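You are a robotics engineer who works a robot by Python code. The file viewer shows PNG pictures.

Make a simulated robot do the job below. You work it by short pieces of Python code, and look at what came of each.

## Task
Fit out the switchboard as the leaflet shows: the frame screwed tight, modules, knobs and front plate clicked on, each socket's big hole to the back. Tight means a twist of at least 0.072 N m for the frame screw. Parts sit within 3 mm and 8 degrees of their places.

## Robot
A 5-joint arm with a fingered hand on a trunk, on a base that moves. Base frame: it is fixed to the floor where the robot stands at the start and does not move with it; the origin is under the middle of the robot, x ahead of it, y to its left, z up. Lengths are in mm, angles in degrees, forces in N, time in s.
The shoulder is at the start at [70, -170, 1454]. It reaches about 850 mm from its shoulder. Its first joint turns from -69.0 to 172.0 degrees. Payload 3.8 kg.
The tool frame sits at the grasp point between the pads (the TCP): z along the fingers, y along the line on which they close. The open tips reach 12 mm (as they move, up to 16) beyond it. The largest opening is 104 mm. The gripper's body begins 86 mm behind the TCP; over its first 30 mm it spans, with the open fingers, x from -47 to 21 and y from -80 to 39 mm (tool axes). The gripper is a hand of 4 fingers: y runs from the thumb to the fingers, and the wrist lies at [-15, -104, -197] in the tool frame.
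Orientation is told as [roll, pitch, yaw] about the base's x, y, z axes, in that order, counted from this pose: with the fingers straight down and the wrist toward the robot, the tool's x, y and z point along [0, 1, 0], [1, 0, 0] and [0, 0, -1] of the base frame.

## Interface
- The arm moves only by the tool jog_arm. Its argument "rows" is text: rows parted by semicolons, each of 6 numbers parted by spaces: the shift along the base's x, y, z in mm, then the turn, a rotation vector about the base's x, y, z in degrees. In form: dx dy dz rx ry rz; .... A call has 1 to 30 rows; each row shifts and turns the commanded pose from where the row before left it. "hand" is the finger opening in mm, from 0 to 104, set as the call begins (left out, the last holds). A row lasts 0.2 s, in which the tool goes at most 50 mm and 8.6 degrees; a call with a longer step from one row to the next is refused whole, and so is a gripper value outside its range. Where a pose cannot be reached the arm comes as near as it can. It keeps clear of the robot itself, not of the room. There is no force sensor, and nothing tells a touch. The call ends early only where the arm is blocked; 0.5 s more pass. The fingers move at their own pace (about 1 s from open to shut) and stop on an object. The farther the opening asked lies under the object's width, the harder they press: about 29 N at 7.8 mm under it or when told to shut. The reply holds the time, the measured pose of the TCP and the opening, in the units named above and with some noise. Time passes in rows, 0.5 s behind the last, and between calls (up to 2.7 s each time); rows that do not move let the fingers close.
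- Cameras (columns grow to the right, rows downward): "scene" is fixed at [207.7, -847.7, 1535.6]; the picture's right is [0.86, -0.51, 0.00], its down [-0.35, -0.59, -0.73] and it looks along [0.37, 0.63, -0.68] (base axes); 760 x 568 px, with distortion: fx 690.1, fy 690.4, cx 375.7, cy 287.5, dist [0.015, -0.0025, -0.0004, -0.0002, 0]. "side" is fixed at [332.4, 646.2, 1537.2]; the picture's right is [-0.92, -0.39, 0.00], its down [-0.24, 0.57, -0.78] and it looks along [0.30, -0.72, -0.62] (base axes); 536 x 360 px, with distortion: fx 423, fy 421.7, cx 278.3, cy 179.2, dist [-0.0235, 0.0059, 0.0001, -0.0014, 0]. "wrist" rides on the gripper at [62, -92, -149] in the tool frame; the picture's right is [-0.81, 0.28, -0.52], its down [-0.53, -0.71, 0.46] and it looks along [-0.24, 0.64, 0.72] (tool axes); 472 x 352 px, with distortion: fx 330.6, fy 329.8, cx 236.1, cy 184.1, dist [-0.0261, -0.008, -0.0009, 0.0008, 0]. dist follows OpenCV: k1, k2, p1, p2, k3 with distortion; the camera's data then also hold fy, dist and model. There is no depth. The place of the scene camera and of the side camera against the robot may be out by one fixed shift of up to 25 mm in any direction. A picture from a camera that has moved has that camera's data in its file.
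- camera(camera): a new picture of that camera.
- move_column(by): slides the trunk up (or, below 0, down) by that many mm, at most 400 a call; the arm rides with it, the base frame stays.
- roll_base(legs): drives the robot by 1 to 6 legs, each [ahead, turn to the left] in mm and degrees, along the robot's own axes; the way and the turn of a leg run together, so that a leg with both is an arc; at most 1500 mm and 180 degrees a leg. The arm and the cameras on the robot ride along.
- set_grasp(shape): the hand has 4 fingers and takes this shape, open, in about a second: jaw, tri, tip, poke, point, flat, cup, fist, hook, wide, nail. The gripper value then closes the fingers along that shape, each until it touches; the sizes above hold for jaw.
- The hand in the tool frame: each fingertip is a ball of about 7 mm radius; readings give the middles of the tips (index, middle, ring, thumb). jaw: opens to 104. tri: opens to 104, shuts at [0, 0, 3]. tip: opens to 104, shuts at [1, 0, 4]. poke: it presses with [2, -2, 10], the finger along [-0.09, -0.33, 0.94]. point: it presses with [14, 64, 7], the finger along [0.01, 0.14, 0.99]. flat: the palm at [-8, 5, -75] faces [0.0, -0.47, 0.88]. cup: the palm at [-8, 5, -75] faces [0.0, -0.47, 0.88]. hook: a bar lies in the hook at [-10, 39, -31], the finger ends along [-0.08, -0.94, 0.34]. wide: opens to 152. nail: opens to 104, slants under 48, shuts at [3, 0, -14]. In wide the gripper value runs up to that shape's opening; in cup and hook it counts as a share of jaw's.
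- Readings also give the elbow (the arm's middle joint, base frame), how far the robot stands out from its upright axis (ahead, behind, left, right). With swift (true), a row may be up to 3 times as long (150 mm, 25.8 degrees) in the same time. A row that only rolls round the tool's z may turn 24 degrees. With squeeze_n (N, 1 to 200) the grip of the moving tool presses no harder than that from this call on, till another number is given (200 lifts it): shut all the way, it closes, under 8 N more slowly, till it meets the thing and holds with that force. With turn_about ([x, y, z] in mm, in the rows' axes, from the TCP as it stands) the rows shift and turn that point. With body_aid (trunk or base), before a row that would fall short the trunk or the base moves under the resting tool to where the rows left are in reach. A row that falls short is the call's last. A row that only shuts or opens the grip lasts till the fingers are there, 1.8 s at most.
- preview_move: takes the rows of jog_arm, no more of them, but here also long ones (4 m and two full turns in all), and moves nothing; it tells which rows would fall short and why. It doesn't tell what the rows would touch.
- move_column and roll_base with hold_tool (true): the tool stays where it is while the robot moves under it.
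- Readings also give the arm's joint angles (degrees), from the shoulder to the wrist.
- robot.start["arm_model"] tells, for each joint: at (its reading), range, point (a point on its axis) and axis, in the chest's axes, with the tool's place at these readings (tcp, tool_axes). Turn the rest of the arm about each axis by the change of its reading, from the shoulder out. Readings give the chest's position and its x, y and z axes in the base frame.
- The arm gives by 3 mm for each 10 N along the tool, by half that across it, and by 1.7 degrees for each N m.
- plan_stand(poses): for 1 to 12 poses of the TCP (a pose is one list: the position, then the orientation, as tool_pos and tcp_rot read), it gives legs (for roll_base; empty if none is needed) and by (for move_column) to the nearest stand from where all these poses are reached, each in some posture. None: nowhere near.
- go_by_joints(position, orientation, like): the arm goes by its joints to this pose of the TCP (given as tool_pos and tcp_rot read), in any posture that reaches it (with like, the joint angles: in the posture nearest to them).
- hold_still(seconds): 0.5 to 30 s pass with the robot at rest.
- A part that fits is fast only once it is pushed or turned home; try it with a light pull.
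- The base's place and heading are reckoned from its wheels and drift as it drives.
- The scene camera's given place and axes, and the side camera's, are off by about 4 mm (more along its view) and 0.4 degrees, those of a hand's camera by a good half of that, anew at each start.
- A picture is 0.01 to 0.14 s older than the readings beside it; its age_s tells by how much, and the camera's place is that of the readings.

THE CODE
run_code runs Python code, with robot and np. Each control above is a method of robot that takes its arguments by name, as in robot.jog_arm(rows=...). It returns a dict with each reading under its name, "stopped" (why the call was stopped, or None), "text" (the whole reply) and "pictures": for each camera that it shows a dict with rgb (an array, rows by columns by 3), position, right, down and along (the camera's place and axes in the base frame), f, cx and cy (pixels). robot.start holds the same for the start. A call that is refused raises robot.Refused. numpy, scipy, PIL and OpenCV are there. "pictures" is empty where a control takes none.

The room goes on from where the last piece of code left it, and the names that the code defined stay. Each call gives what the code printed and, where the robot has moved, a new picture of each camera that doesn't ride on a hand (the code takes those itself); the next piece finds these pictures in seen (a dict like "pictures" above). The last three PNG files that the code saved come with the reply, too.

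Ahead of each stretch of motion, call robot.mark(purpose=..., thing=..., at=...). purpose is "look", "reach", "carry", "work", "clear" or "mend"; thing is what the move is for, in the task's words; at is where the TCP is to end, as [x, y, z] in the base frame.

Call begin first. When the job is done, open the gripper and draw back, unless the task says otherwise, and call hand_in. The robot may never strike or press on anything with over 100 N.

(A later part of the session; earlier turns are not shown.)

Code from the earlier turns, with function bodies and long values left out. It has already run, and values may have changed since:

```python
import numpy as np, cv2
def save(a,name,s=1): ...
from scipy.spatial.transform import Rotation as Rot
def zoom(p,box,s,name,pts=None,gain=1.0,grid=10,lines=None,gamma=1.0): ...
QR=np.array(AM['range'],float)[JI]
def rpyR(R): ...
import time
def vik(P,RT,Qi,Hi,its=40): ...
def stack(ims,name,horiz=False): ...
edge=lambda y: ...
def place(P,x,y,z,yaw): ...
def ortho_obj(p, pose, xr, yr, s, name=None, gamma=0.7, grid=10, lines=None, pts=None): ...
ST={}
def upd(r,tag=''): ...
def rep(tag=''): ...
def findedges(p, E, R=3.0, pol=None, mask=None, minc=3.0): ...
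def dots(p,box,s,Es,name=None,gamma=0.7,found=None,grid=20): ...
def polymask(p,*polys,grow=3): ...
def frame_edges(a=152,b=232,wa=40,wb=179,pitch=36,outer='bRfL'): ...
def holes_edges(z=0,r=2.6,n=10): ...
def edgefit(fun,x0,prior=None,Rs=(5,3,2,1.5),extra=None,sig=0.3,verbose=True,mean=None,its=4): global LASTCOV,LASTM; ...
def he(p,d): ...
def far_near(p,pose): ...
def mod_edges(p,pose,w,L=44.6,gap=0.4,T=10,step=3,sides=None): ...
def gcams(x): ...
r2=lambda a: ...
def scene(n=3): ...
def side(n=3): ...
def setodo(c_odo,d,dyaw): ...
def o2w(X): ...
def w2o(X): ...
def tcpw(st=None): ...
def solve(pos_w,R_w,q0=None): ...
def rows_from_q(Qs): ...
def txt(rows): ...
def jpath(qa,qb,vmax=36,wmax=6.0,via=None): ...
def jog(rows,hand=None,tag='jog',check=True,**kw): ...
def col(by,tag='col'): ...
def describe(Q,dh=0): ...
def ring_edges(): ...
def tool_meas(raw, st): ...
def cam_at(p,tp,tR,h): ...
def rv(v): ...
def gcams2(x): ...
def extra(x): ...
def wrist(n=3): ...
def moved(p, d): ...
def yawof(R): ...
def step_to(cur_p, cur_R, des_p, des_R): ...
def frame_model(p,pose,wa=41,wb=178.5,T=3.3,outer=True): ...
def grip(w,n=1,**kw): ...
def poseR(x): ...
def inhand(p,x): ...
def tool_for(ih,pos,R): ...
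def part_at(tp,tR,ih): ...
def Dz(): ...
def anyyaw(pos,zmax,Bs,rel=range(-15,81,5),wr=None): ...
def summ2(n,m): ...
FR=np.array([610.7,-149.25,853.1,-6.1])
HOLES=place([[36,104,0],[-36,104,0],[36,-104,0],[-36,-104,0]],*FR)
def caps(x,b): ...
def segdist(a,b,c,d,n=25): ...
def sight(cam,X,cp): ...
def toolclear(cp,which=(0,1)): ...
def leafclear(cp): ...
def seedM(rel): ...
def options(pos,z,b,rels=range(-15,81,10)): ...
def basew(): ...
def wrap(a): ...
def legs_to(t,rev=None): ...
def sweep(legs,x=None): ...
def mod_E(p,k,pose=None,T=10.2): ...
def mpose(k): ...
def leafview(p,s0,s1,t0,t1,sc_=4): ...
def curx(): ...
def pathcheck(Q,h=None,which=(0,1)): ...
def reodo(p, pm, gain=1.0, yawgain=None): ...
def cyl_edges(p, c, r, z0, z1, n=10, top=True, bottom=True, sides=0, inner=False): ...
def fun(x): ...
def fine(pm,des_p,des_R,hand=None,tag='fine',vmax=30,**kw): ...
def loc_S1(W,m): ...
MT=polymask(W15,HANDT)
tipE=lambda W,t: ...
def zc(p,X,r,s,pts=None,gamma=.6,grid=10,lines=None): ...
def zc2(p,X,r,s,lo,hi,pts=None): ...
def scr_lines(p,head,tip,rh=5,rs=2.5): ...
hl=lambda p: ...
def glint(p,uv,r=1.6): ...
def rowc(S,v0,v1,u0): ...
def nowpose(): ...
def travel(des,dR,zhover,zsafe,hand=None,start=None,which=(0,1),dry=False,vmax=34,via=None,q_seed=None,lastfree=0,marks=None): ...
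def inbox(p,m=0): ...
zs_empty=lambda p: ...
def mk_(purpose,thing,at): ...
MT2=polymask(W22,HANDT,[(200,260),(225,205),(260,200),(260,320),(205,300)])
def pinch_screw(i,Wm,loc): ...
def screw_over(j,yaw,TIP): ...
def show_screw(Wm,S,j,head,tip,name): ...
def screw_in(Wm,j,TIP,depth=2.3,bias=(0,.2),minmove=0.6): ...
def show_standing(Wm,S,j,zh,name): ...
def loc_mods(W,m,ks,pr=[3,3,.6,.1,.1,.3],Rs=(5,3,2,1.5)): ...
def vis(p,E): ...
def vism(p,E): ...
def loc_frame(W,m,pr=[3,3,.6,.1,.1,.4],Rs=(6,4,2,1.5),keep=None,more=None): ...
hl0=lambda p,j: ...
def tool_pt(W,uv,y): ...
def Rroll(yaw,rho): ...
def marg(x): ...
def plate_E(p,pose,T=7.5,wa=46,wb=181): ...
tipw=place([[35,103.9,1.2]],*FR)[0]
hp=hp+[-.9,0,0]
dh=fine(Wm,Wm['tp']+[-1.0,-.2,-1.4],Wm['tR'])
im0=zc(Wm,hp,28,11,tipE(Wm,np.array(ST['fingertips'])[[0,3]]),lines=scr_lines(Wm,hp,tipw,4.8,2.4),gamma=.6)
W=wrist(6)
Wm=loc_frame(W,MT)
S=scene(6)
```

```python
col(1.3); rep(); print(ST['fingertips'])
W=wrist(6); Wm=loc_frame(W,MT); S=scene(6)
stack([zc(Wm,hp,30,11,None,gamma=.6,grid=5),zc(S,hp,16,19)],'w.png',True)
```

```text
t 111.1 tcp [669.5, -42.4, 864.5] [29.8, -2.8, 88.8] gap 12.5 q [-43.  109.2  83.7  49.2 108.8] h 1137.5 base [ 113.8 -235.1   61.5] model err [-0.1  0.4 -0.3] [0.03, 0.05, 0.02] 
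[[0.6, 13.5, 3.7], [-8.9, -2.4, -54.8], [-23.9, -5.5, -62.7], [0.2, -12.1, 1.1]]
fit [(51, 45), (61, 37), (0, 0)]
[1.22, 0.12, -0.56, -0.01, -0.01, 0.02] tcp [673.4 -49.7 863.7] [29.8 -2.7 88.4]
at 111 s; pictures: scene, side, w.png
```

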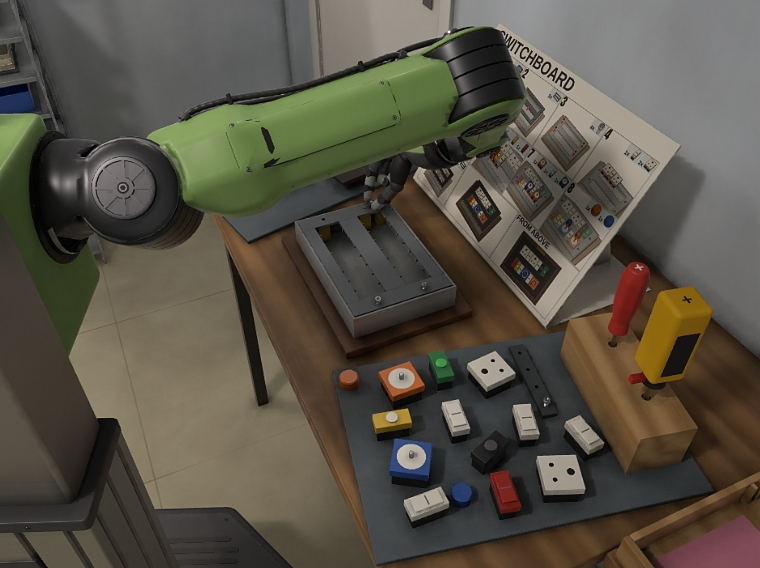

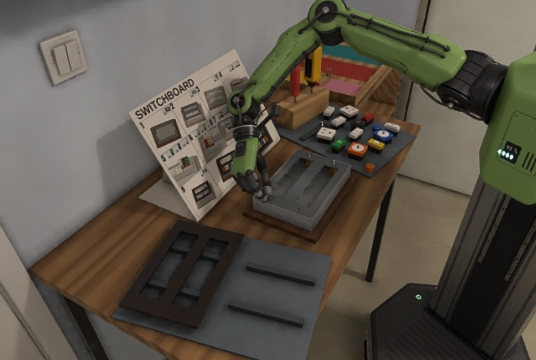

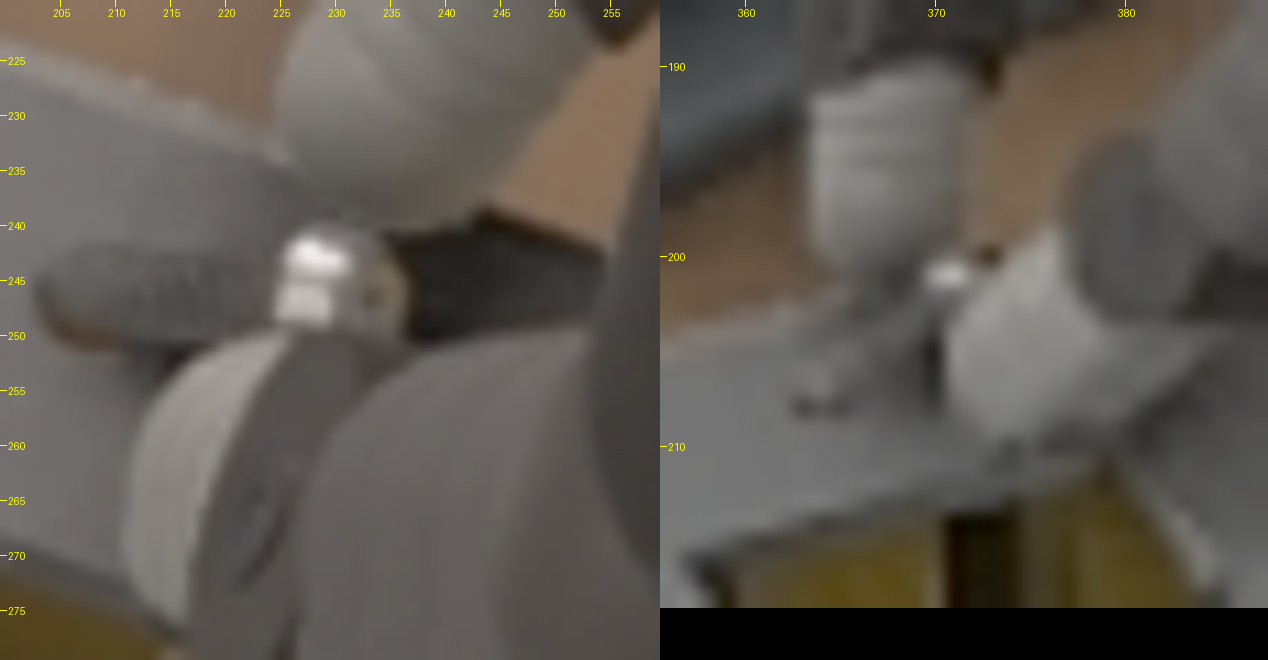

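```python
col(8); rep(); print(ST['fingertips'])
W=wrist(6); Wm=loc_frame(W,MT); S=scene(8); Dn=side(6)
c=tipE(Wm,[0,0,5])
stack([zc(Wm,c,30,11,None,gamma=.6,grid=5),zc(S,c,16,19),zc(Dn,c,10,30)],'w.png',True)
```

```text
t 112.0 tcp [670.2, -42.7, 874.4] [29.9, -2.8, 88.9] gap 11.0 q [-42.9 109.3  83.7  49.4 109. ] h 1144.4 base [ 113.  -234.4   61.5] model err [ 1.7 -1.2  1.2] [0.02, 0.01, 0.06] 
[[1.4, 8.4, 3.4], [-8.0, -2.8, -53.4], [-24.2, -5.8, -62.1], [0.4, -10.0, 2.6]]
fit [(55, 45), (63, 63), (0, 0)]
[0.1, 0.55, -0.82, 0.04, 0.11, 0.01] tcp [672.6 -49.8 872.8] [30.  -2.8 88.5]
at 112 s; pictures: scene, side, w.png
```

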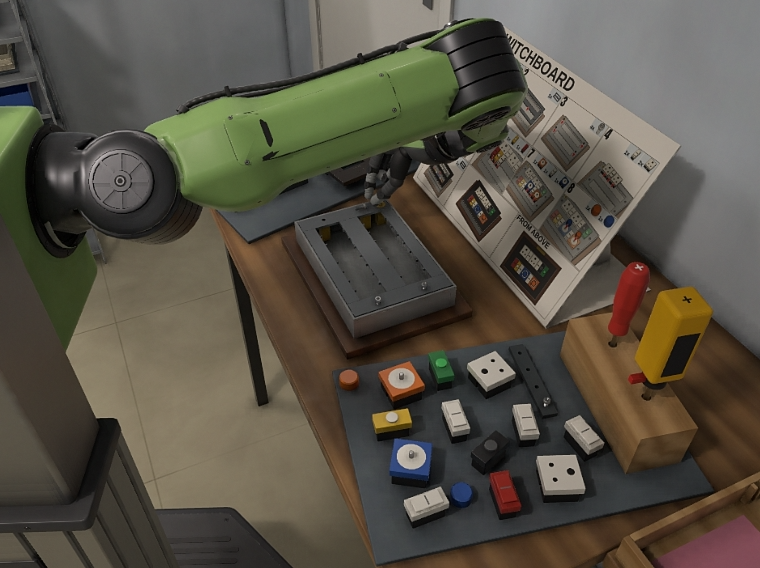

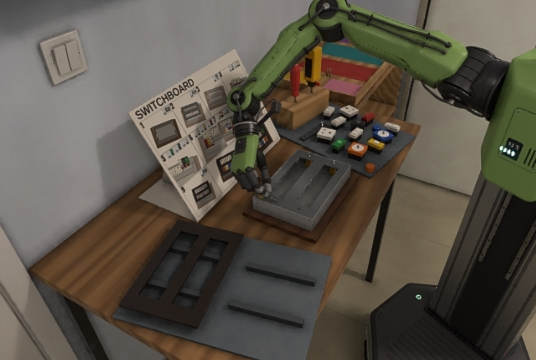

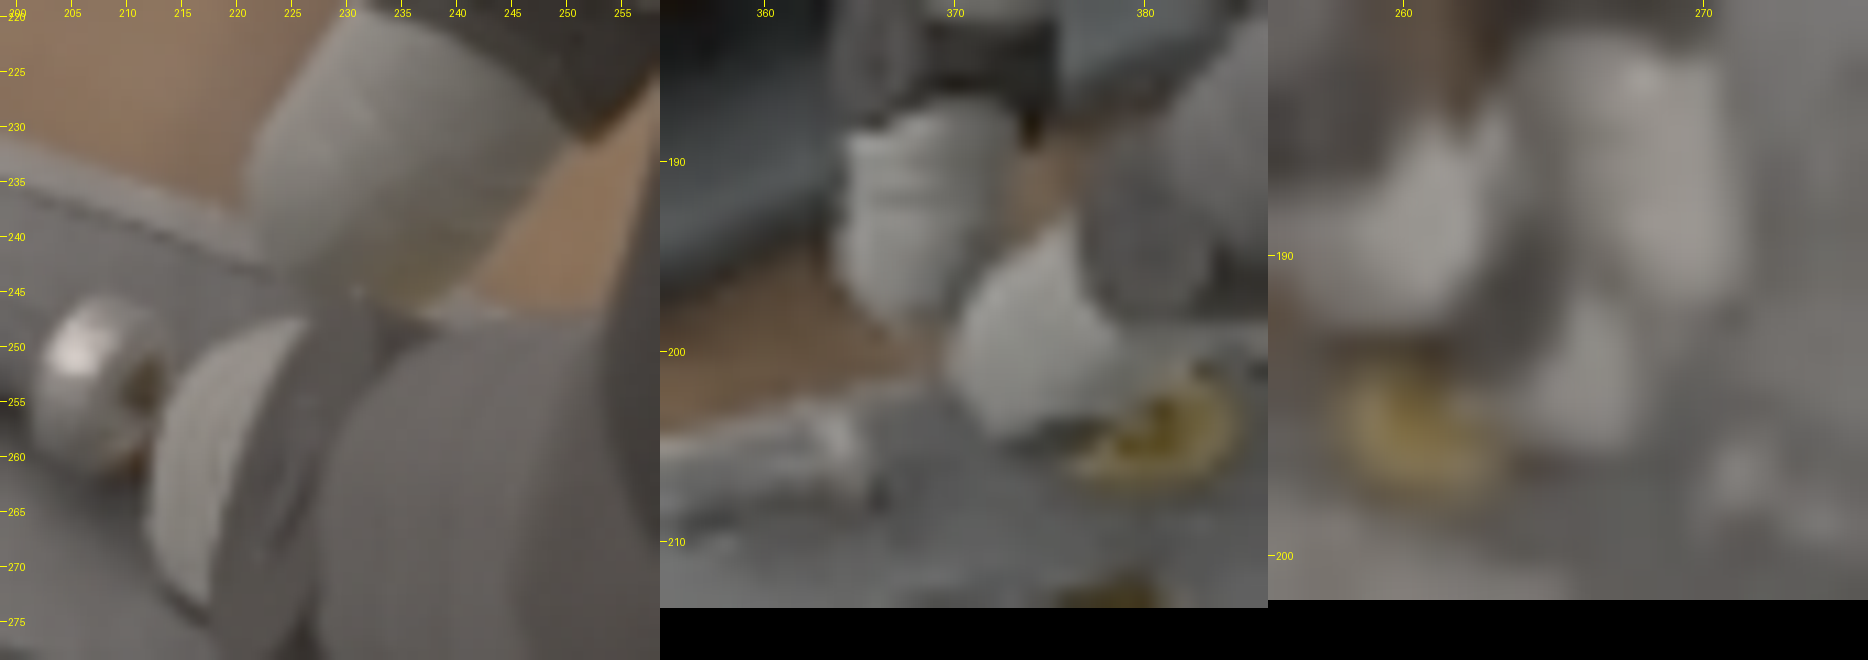

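```python
stack([dots(Wm,(80,170,290,330),4,[]),ortho_obj(Wm,FR+[0,0,3.5,0],(5,60),(85,122),12,grid=5),ortho_obj(S,FR+[0,0,3.5,0],(5,60),(85,122),12,grid=5)],'a.png',True)
```

```text
at 112 s; pictures: a.png
```

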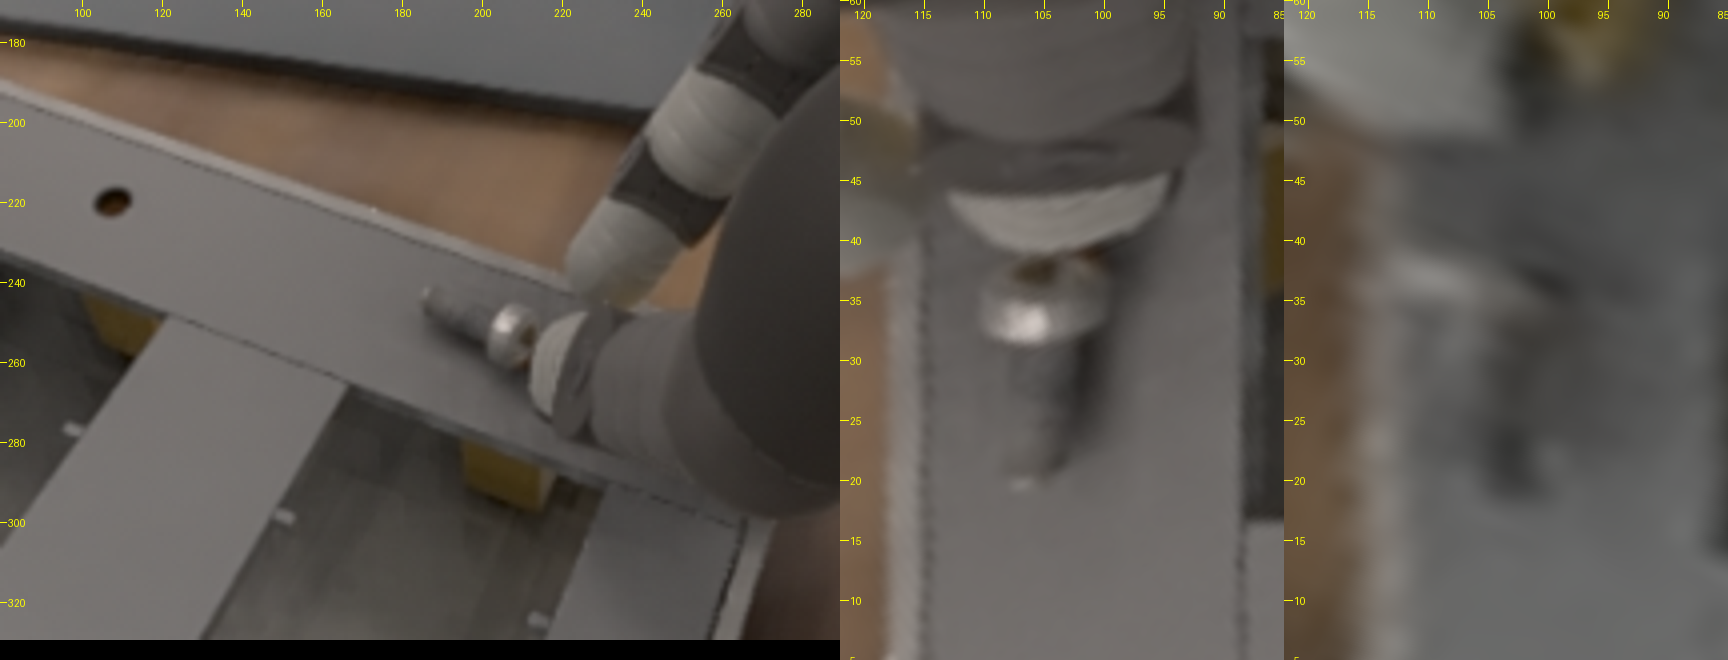

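```python
def vik_many(pos,R,bases,seeds):
    out=[None]*len(bases); bases=np.array(bases,float)
    Rb=Rot.from_euler('z',bases[:,2:3],degrees=True).as_matrix()
    P=np.einsum('nji,nj->ni',Rb,np.array(pos)-np.c_[bases[:,:2],np.zeros(len(bases))]); RT=Rb.transpose(0,2,1)@R
    res=[]
    for s in seeds:
        X,e,pts=vik(P,RT,np.tile(s,(len(P),1)),np.full(len(P),1200.),35)
        mg=np.minimum(X[:,:5]-QR[:,0],QR[:,1]-X[:,:5]).min(1)
        res.append((X,(e<.5)&(mg>4)&(pts[:,2,2]+X[:,5]>960)&(X[:,5]>1020)&(X[:,5]<1440),pts[:,2,2]+X[:,5]))
    return res
b0=basew(); cand=[]
for s in range(-300,201,50):
    for T in range(-40,31,10):
        a=np.radians(b0[2]+T/2); cand.append([b0[0]+s*np.cos(a),b0[1]+s*np.sin(a),b0[2]+T,s,T])
cand=np.array(cand)
seeds=[[-50,110,90,20,100],[-20,120,120,-50,60],[10,50,110,-50,20],[0,30,100,-20,100],[20,80,120,-80,0]]
sm=place([[29,105,4]],*FR)[0]
pk=vik_many(sm,Rroll(80,6),cand[:,:3],seeds[:1])[0]
for j in (0,1):
  for yaw in (75,90):
    rs=vik_many(HOLES[j]+[0,0,10],Rroll(yaw,-78),cand[:,:3],seeds)
    for i,c in enumerate(cand):
        sols=[]
        for X,ok,ez in rs:
            if ok[i] and not any(np.abs(X[i]-s).max()<3 for s,_ in sols): sols.append((X[i],ez[i]))
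        if sols: print(j,yaw,c[3:],'pick' if pk[1][i] else '-',[(np.round(s).astype(int).tolist(),int(z)) for s,z in sols])
```

```text
0 75 [-200.   30.] pick [([-30, 92, 121, -98, 36, 1055], 1051)]
0 75 [-150.   30.] pick [([-53, 101, 123, -103, 60, 1118], 1135)]
0 75 [-100.   20.] pick [([-42, 105, 135, -105, 50, 1056], 1100)]
1 90 [-200.   30.] pick [([-62, 119, 128, -103, 73, 1116], 1166)]
1 90 [-150.  -30.] - [([14, -16, 56, 9, -98, 1345], 1035)]
1 90 [-150.   20.] pick [([-53, 125, 138, -104, 67, 1060], 1153)]
at 112 s; pictures: none, as the robot has not moved
```

```python
t=time.time()
cand=np.array([(x,y,b) for x in range(-150,201,50) for y in range(-500,201,50) for b in range(0,111,10) if edge(y)-x>240],float)
pk=vik_many(sm,Rroll(80,8),cand,seeds[:1])[0]; print(len(cand),pk[1].sum())
c2=cand[pk[1]]; pk2=pk[0][pk[1]]
out=[]
for j in (0,1):
  for yaw in (60,75,90,105):
    rs=vik_many(HOLES[j]+[0,0,10],Rroll(yaw,-76),c2,[[-40,100,120,-95,50],[10,20,90,-30,-60],[10,50,110,-50,20]])
    for X,ok,ez in rs:
        for i in np.where(ok)[0]: out.append((j,yaw,*c2[i],*X[i],ez[i],marg(X[i]),marg(pk2[i]),np.linalg.norm(c2[i,:2]-b0[:2])))
out=np.unique(np.round(out),axis=0).astype(int); print(time.time()-t,len(out))
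o=out[np.minimum(out[:,12],out[:,13]+2)>=9]; print(o[np.argsort(o[:,-1])][:45])
```

```text
1320 408
4.638855695724487 383
[[   0  105  100 -200   50  -18   22   89    8  -60 1351 1043   45   22   41]
 [   0  105   50 -200   50  -16   31   95    1  -51 1296 1008   49   23   75]
 [   0   60   50 -300   90  -50   89  120 -106   57 1149 1122    9   14   89]
 [   0  105  100 -150   50  -18   22   74   24  -60 1410 1102   45   17   89]
 [   0  105   50 -150   50  -16   29   77   18  -53 1369 1076   50   19  109]
 [   0   60    0 -250   80  -51   97  118  -98   59 1135 1137   15   13  115]
 [   0  105    0 -200   50  -14   47  105  -11  -35 1196  964   39   19  120]
 [   1  105    0 -200   50  -17   27   95    1  -55 1308 1010   49   19  120]
 [   0   60    0 -200   70  -45  102  126  -98   54 1091 1121   17   13  120]
 [   0   60   50 -350  100  -51   81  109 -102   59 1190 1134   13   16  129]
 [   0   75   50 -350   80  -28   96  130  -96   35 1036 1051   14   14  129]
 [   0   60    0 -300   90  -53   89  109  -96   60 1171 1145   13   14  130]
 [   0   60    0 -300   80  -26   87  120  -99   32 1060 1032   16   14  130]
 [   0  105  100 -100   40  -27   39  111   -1  -47 1248 1000   33   22  139]
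 [   1  105  100 -100   40  -35   29  118   -1  -57 1260 1000   26   22  139]
 [   1  105  150 -100   40  -42   24  125   -3  -63 1248  996   19   20  143]
 [   0  105  150 -100   40  -33   32  113    1  -55 1271 1012   31   20  143]
 [   0  105    0 -150   50  -15   38   83   12  -44 1312 1045   51   21  144]
 [   1  105    0 -150   50  -17   26   78   19  -56 1381 1081   49   21  144]
 [   0  105   50 -100   40  -23   49  111   -5  -37 1204  985   33   21  152]
 [   1  105   50 -100   40  -29   36  115   -3  -50 1247  993   29   21  152]
 [   0  105   50 -100   50  -16   30   65   31  -52 1408 1116   50   15  152]
 [   0   60    0 -350  100  -53   81   99  -92   61 1204 1150   13   15  160]
 [   0   75    0 -350   80  -50  109  116  -86   60 1102 1150   16   14  160]
 [   0   60    0 -350   90  -37   86  109  -96   44 1125 1087   19   14  160]
 [   0   75  100 -400   90  -33   93  130 -105   40 1062 1060   10   14  163]
 [   1   60  -50 -250   80  -45   95  123 -103   53 1115 1114   12   13  165]
 [   0  105  -50 -250   60   -1   34   58   19  -47 1356 1073   56   21  165]
 [   0   60  -50 -250   80  -53   97  107  -88   61 1149 1152   13   13  165]
 [   0   60  -50 -200   70  -49  104  115  -88   58 1111 1143   17   14  169]
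 [   0  105  -50 -200   60   -1   34   46   32  -47 1392 1110   44   18  169]
 [   1   60  -50 -200   70  -35   97  132 -103   42 1057 1073   12   14  169]
 [   0   60   50 -400  100  -39   80  107 -102   47 1157 1092   13   15  174]
 [   0   75   50 -400   90  -47   99  118  -94   55 1114 1130   19   14  174]
 [   0   60   50 -400  110  -50   74   97  -96   60 1228 1144   16   18  174]
 [   0   60  -50 -300   80  -29   88  110  -89   35 1079 1056   26   14  176]
 [   1   60  -50 -300   90  -49   89  114 -100   57 1157 1129   15   14  176]
 [   0   60  -50 -300   90  -54   90   99  -86   62 1180 1155   12   14  176]
 [   0   75  -50 -300   70  -38  109  115  -75   49 1043 1115   28   17  176]
 [   1   60  -50 -300   80  -17   84  125 -105   23 1027  984   10   14  176]
 [   0  105    0 -100   50  -15   37   69   26  -45 1361 1091   51   17  179]
 [   1  105    0 -100   50  -17   27   65   31  -55 1420 1121   49   17  179]
 [   0  105  -50 -150   60   -1   35   36   42  -46 1409 1130   34   15  186]
 [   1  105  -50 -150   50  -15   34   83   12  -48 1330 1051   51   22  186]
 [   0  105  -50 -150   50  -13   50   89    5  -32 1232 1013   53   22  186]]
at 112 s; pictures: none, as the robot has not moved
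```

```python
hp=place([[35.3,104.7,3.9]],*FR)[0]; tipw=place([[20.3,106.0,2.6]],*FR)[0]; ax_=hp-tipw; print(hp,np.degrees(np.arctan2(ax_[1],ax_[0])))
dRp=Rroll(79,6); desp=hp-dRp@[3,0,-12]
robot.mark(**mk_('mend','frame screw',desp))
travel(desp,dRp,876,874,start=Wm)
r=upd(robot.set_grasp(shape='nail')); print(r['fingertips'],r['finger_gap'])
grip(20,squeeze_n=5); rep()
W=wrist(6); Wm=loc_frame(W,MT2); S=scene(6); Dn=side(4)
tp=tipE(Wm,np.array(ST['fingertips'])[[0,3]])
stack([dots(Wm,(130,130,330,330),4,[np.array([hp,tipw]),tp]),zc(S,tp.mean(0),28,13,tp),zc(Dn,tp.mean(0),16,20,tp)],'w.png',True)
```

```text
[656.9 -48.9 857. ] -11.053257477841976
travel: up 109, n 7, z 876..982, end z 876, h 1251, q [ -50.3  108.1  104.6    1.6   97.7 1219.9]
clear tools 254 fore leaflet 119 fore
hover t 115.9 tcp [655.7, -42.6, 875.5] [6.3, 0.2, 79.5] gap 0.0 q [-50.5 108.2 104.6   1.7  98. ] h 1250.4 base [ 112.8 -234.6   61.5] model err [ 1.2 -0.   1.3] [0.05, -0.01, 0.15] 
[[0.0, 52.7, 4.6], [-8.9, -3.3, -48.1], [-24.6, -6.8, -55.8], [0.5, -57.4, 1.8]] 94.8
grip 20 gap 19.4 tips [[3.0, 14.7, -13.5], [-8.5, -3.8, -47.4], [-24.9, -7.2, -56.7], [3.0, -17.1, -16.9]] t 119.1
 t 119.1 tcp [654.9, -41.4, 876.0] [6.4, 0.2, 79.4] gap 19.4 q [-50.4 108.3 104.7   1.7  98.1] h 1250.5 base [ 112.8 -234.8   61.5] model err [1.  0.3 0.7] [-0.01, 0.05, -0.01] 
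fit [(47, 38), (49, 49), (0, 0)]
[0.48, -0.23, 0.41, 0.03, 0.04, 0.06] tcp [657.7 -49.8 876.6] [ 6.4  0.3 79.1]
at 119 s; pictures: scene, side
```

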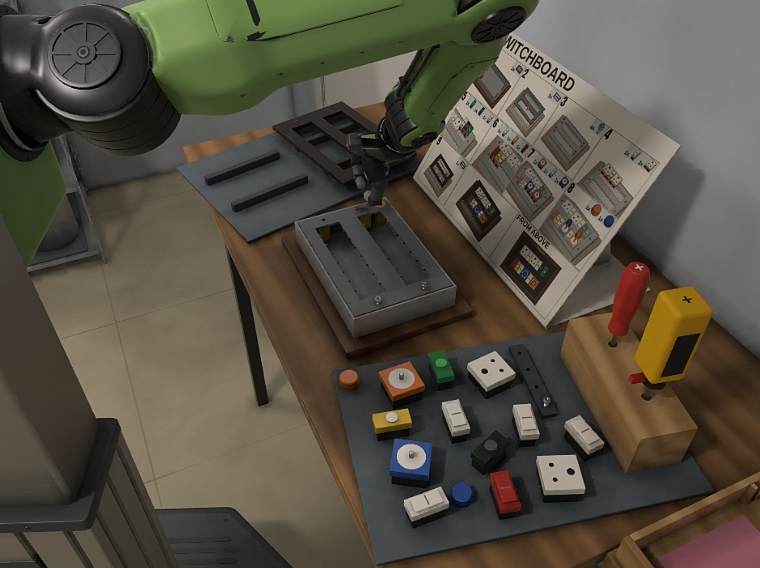

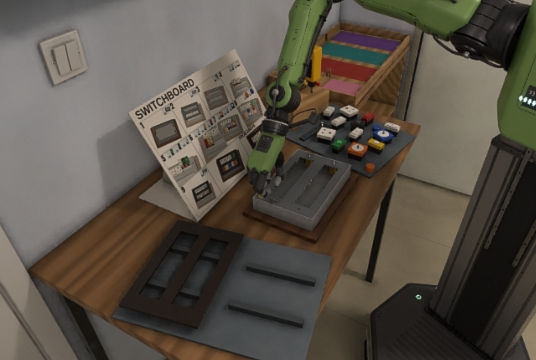

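```python
import inspect
W=wrist(3); S=scene(3); Dn=side(3)
print(W.keys())
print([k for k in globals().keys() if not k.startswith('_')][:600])
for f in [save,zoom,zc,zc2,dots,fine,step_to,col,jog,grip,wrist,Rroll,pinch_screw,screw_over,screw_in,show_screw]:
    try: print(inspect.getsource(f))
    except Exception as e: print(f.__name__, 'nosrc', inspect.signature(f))
```

```text
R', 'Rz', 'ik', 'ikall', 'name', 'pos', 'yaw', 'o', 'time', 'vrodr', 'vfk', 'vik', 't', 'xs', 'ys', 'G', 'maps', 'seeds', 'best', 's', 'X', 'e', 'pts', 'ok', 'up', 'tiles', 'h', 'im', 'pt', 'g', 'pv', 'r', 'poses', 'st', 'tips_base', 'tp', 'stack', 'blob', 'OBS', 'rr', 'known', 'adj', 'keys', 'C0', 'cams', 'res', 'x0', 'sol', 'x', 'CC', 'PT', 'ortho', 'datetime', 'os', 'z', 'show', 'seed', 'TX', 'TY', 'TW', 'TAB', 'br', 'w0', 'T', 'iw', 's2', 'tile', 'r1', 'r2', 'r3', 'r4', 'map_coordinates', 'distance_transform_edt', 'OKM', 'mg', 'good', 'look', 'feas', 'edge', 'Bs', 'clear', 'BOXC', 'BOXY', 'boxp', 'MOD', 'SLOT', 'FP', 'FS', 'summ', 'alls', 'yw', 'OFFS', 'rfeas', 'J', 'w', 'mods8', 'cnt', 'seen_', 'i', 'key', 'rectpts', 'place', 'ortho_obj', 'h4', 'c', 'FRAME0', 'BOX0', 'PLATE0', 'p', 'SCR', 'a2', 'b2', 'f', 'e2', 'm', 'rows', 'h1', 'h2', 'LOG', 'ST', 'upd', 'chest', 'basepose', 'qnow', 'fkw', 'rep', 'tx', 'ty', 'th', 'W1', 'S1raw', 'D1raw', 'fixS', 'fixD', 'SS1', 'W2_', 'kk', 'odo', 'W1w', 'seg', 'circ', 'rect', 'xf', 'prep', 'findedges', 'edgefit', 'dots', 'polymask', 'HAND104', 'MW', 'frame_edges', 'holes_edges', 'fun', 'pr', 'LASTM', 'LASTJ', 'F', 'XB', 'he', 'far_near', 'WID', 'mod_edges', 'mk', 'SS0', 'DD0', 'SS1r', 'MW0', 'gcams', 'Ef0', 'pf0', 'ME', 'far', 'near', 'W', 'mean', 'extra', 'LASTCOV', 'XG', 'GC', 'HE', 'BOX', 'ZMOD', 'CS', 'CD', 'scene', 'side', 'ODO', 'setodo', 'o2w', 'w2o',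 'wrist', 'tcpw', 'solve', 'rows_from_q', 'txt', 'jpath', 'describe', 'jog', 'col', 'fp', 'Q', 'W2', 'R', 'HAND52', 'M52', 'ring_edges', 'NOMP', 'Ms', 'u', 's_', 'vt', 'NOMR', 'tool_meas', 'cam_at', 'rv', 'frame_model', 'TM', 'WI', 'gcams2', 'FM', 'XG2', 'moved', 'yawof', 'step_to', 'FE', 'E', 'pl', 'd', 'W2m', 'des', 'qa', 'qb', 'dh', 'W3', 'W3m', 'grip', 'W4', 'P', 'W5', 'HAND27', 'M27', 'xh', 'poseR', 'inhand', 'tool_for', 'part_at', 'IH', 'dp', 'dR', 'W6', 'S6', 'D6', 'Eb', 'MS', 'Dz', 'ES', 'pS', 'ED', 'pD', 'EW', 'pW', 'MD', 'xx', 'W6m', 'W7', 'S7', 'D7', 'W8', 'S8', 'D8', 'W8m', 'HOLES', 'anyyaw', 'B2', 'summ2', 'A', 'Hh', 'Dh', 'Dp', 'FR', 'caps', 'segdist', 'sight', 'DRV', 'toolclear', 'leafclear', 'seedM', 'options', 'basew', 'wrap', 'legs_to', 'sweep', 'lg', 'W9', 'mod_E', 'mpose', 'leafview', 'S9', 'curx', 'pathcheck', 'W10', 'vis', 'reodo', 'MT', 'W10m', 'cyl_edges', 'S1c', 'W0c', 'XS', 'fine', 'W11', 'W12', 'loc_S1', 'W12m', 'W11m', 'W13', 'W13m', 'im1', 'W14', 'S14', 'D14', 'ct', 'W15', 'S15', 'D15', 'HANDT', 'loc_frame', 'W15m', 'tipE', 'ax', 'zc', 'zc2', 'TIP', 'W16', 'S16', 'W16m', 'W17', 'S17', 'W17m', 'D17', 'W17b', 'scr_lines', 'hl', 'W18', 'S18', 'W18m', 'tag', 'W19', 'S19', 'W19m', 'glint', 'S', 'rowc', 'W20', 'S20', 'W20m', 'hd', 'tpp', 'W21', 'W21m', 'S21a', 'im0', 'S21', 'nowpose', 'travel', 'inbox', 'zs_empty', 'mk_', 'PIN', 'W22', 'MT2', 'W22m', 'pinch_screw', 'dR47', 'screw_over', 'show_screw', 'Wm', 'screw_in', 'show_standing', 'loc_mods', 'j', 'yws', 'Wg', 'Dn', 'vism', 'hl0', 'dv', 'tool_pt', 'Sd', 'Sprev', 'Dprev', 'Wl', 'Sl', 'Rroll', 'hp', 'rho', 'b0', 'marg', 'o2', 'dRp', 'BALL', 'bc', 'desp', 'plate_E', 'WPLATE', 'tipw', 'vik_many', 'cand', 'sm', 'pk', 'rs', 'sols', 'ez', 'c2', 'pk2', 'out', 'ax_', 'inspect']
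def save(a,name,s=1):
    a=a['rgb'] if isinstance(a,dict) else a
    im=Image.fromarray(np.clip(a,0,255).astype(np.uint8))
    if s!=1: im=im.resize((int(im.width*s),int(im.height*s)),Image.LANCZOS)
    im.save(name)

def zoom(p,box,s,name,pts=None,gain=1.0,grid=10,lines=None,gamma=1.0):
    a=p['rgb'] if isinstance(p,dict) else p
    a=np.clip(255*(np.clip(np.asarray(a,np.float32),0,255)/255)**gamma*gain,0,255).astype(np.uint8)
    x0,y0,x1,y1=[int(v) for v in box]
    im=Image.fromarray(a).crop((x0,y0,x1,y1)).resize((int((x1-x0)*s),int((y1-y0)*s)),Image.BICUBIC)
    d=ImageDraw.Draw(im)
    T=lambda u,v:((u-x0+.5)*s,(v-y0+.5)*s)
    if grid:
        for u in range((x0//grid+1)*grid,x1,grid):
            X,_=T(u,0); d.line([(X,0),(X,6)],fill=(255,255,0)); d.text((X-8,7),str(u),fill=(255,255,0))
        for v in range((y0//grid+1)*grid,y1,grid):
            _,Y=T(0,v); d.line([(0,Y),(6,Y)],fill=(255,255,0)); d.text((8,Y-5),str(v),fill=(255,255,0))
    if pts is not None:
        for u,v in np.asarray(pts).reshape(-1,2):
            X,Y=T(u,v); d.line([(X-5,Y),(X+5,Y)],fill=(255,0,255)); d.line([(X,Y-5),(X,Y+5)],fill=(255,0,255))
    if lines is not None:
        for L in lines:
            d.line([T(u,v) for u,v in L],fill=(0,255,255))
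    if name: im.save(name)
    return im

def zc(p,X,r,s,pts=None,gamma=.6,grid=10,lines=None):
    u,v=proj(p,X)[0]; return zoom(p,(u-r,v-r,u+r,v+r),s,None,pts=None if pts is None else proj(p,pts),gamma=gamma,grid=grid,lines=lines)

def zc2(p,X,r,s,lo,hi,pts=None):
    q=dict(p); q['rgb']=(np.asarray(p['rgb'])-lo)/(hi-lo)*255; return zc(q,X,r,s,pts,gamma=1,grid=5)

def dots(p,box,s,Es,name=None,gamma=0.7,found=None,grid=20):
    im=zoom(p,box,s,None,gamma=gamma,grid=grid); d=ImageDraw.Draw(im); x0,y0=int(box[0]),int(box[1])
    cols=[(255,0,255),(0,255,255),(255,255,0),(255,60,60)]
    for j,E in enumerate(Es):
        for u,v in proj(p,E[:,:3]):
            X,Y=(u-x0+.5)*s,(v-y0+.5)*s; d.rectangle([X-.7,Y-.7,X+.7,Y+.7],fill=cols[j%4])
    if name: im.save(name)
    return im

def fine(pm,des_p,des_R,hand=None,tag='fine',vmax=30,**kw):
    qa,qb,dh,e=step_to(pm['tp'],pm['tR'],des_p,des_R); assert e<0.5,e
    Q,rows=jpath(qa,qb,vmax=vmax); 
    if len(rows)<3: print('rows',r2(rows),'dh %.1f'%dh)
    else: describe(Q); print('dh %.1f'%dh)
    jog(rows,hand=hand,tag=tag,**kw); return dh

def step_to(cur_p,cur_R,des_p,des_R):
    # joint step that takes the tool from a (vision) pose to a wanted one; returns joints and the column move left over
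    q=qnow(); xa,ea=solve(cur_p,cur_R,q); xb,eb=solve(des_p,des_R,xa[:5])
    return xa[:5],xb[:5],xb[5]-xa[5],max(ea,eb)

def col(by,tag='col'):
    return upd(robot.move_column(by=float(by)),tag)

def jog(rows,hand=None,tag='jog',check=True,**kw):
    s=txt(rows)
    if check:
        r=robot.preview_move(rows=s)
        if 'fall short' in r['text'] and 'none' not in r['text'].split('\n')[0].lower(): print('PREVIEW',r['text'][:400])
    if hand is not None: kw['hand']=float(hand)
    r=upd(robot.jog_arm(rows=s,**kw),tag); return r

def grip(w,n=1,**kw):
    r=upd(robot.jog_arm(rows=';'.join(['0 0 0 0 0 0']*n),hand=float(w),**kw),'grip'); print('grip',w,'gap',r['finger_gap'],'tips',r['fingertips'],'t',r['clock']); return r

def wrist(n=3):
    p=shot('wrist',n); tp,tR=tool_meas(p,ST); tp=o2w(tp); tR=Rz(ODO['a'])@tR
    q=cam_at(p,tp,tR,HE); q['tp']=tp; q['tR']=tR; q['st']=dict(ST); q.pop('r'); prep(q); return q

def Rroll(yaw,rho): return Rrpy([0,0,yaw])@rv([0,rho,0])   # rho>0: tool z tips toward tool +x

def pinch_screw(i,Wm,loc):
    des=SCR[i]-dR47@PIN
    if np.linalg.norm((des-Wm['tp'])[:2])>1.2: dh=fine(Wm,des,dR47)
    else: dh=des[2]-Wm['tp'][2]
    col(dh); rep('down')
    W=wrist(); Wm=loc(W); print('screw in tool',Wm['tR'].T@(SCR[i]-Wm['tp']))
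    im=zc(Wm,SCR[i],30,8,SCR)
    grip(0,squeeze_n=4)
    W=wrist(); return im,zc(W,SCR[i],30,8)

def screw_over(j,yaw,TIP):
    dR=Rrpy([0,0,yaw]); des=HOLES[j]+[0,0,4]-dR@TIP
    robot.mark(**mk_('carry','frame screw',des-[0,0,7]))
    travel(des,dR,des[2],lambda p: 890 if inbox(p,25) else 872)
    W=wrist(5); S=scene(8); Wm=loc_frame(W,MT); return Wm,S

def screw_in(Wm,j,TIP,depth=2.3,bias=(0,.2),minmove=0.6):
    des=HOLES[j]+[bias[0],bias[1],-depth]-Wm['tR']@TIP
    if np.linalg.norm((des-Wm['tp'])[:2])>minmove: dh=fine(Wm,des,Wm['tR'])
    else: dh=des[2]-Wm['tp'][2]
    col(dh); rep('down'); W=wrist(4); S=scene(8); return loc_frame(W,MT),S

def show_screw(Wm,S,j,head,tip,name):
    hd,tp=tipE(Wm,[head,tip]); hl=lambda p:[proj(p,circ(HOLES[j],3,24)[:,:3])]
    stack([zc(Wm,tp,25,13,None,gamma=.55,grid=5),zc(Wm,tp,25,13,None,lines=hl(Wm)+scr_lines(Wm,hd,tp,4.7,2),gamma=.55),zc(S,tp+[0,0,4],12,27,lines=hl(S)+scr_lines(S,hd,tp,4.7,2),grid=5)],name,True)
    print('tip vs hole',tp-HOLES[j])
at 119 s; pictures: none, as the robot has not moved
```

```python
Wm=loc_frame(W,MT)
print(Wm['tp'],rpyR(Wm['tR']) if 'rpyR' in globals() else '', hp, tipw)
save(W,'a1.png',2)
stack([zc(Wm,hp,40,8,[hp,tipw]),zc(S,hp,20,16,[hp,tipw]),zc(Dn,hp,14,23,[hp,tipw])],'a2.png',True)
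save(S,'a3.png',1.5)
```

```text
fit [(47, 38), (50, 50), (0, 0)]
[0.48, -0.24, 0.4, 0.03, 0.05, 0.06] tcp [657.8 -49.8 876.6] [ 6.5  0.3 79.1]
[657.8 -49.8 876.6] [ 6.5  0.3 79.1] [656.9 -48.9 857. ] [642.1 -46.  855.7]
at 119 s; pictures: a1.png, a2.png, a3.png
```

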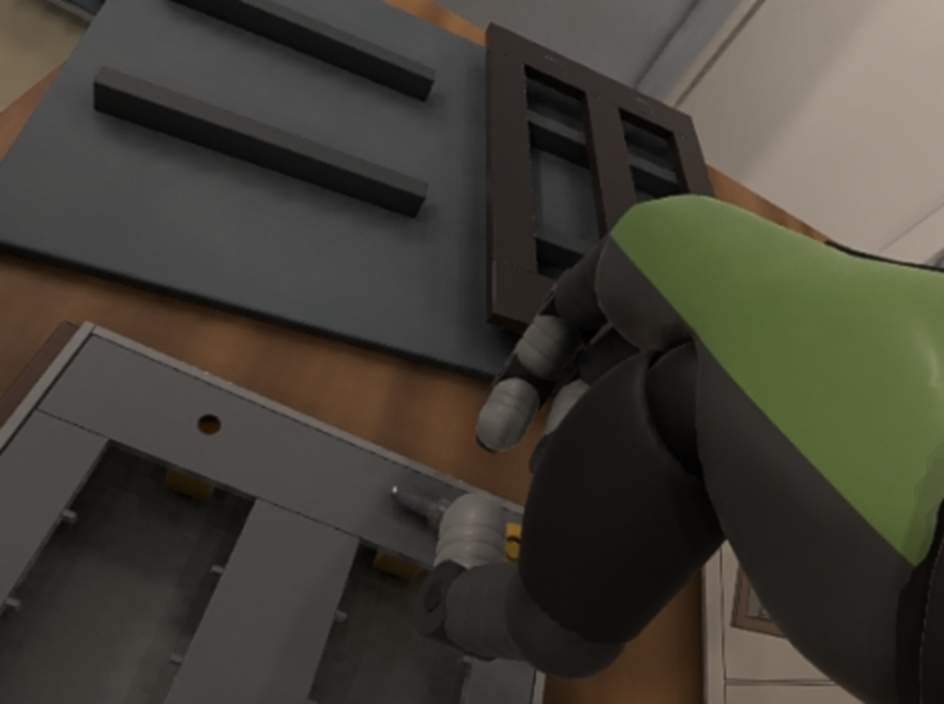

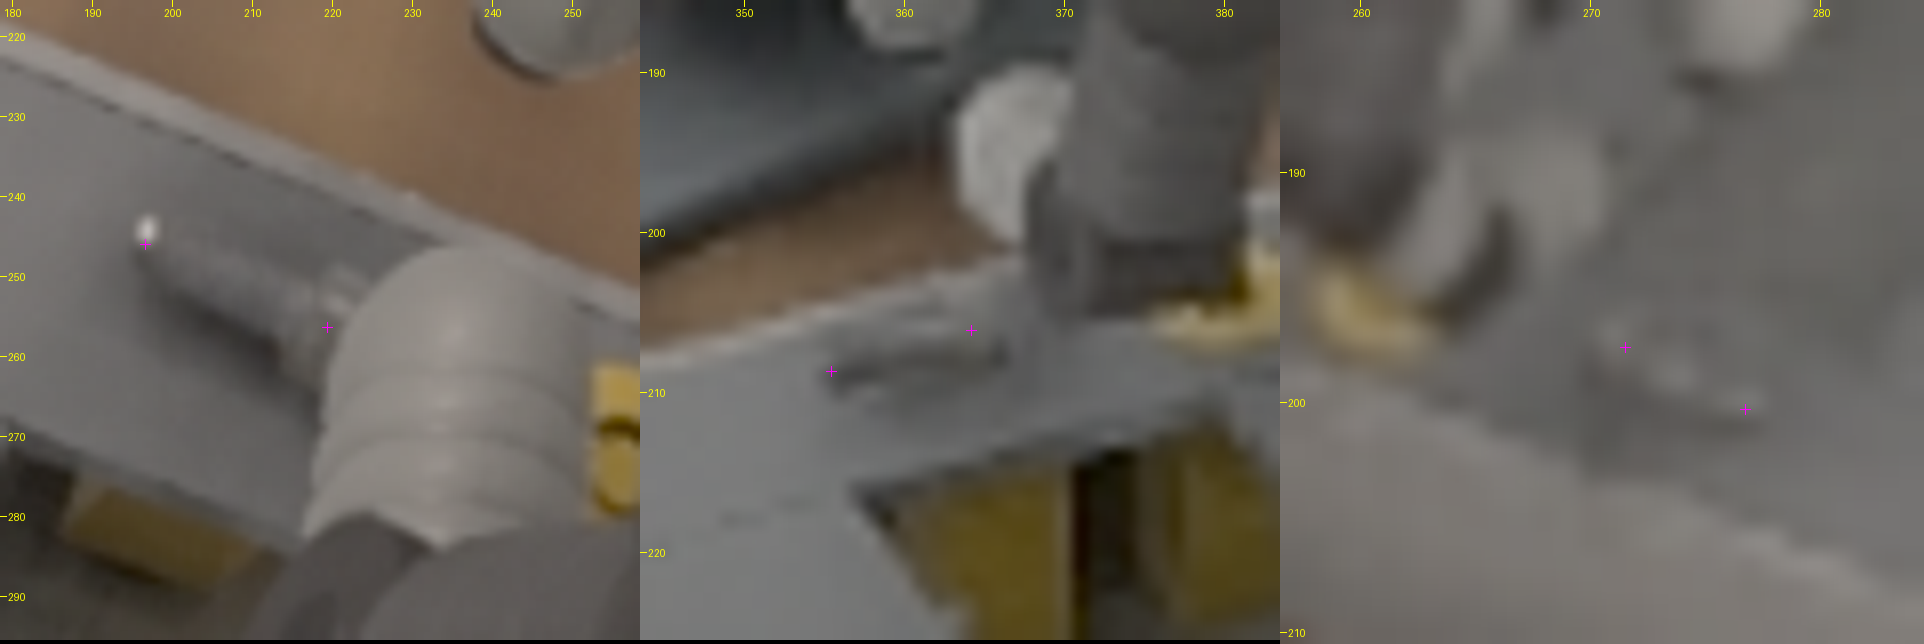

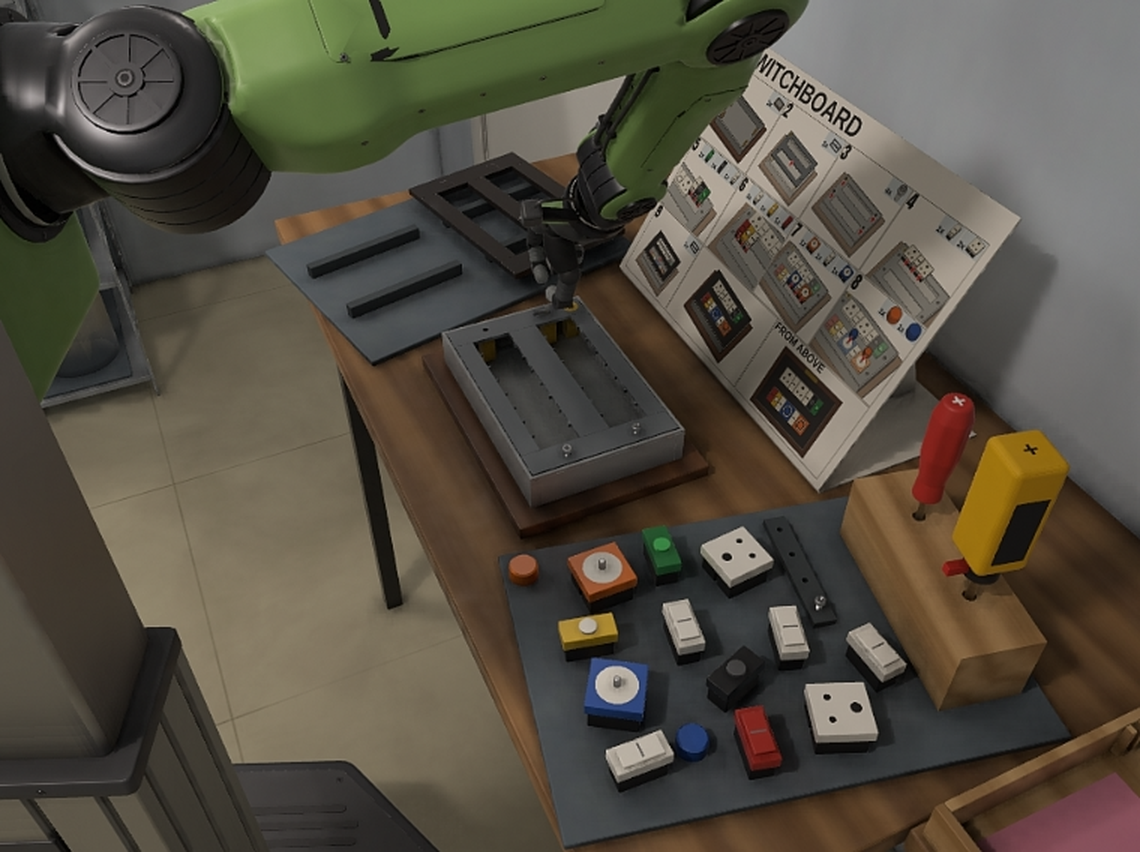

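```python
print(ST['fingertips'],ST['finger_gap'])
ft=np.array(ST['fingertips']) if not isinstance(ST['fingertips'],dict) else np.array(list(ST['fingertips'].values()))
P=tipE(Wm,ft)
print(P)
c=(P[0]+P[3])/2
stack([zc(Wm,c,55,7,P,gamma=.6),zc(S,c,26,15,P,gamma=.7),zc(Dn,c,20,19,P,gamma=.7)],'b1.png',True)
stack([zc(Wm,P[0],24,16,P,gamma=.6),zc(Wm,P[3],30,13,P,gamma=.6)],'b2.png',True)
```

```text
[[3.0, 14.7, -13.5], [-8.5, -3.8, -47.4], [-24.9, -7.2, -56.7], [3.0, -17.1, -16.9]] 19.4
[[659.1 -35.  890.3]
 [670.6 -56.  922.7]
 [687.  -62.6 930.2]
 [653.5 -66.3 893.8]]
at 119 s; pictures: b2.png
```

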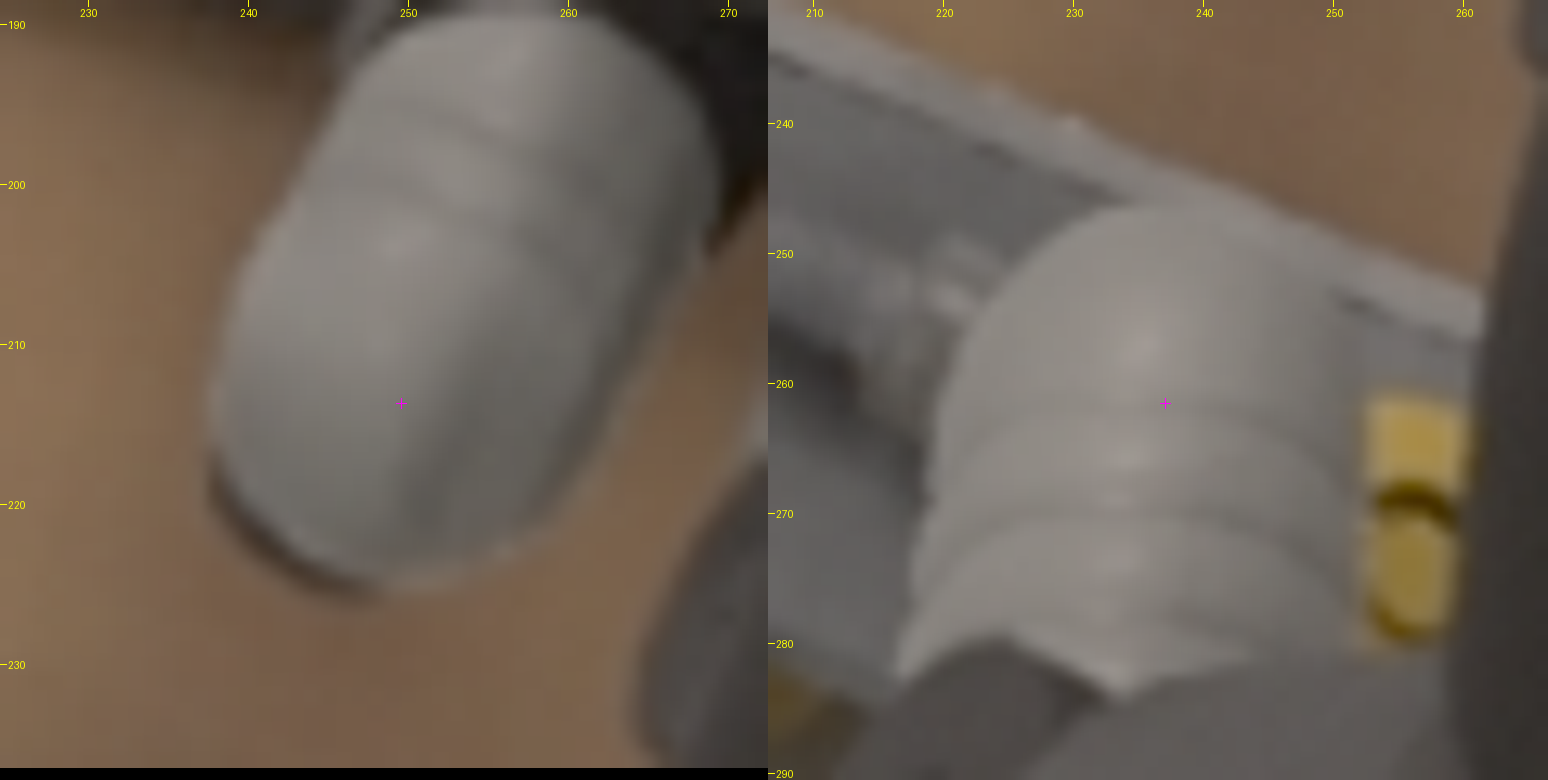

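```python
NPIC=[0]
def nm():
    NPIC[0]+=1; return 'v%03d.png'%NPIC[0]
stack([zc(Wm,c,55,6,P,gamma=.6),zc(S,c,26,13,P,gamma=.7),zc(Dn,c,20,16,P,gamma=.7)],nm(),True)
print(robot.start['text'][:3000])
print(ST['text'] if 'text' in ST else ST)
```

```text
clock: 0.0
tool_pos: [351.0, -562.2, 1005.5]
tcp_rot: [0.0, 0.0, 0.0]
finger_gap: 103.7
shape: jaw
fingertips: [[5.6, 58.1, 2.8], [-11.6, 58.9, 4.1], [-27.6, 59.0, 0.5], [-0.1, -58.9, 2.3]]
joint angles: [-53.0, 88.5, 0.0, 82.2, 0.0, 7.8, 88.5]
elbow: [78.9, -510.1, 1423.5]
trunk travel left (down, up): [-907.0, 33.0]
robot x, y, heading: [-0.9, -4.0, 0.2]
stands out: [426.0, 272.0, 309.0, 617.0]
chest position: [0.9, -1.0, 1454.3]
chest axes: [[1.0, 0.0, 0.0], [0.0, 1.0, 0.0003], [0.0, -0.0003, 1.0]]
clock: 119.1
tool_pos: [654.9, -41.4, 876.0]
tcp_rot: [6.4, 0.2, 79.4]
finger_gap: 19.4
shape: nail
fingertips: [[3.0, 14.7, -13.5], [-8.5, -3.8, -47.4], [-24.9, -7.2, -56.7], [3.0, -17.1, -16.9]]
joint angles: [-50.4, 108.3, 0.0, 104.7, 0.0, 1.7, 98.1]
elbow: [624.2, -318.6, 1297.0]
joints allow a turn about the tool's z of: [0.0, 0.0]
trunk travel left (down, up): [-705.0, 235.0]
robot x, y, heading: [114.0, -234.5, 61.6]
stands out: [486.0, 272.0, 309.0, 561.0]
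chest position: [112.8, -234.8, 1250.5]
chest axes: [[0.4767, 0.879, 0.0], [-0.879, 0.4767, 0.0003], [0.0003, -0.0001, 1.0]]
at 119 s; pictures: v001.png
```

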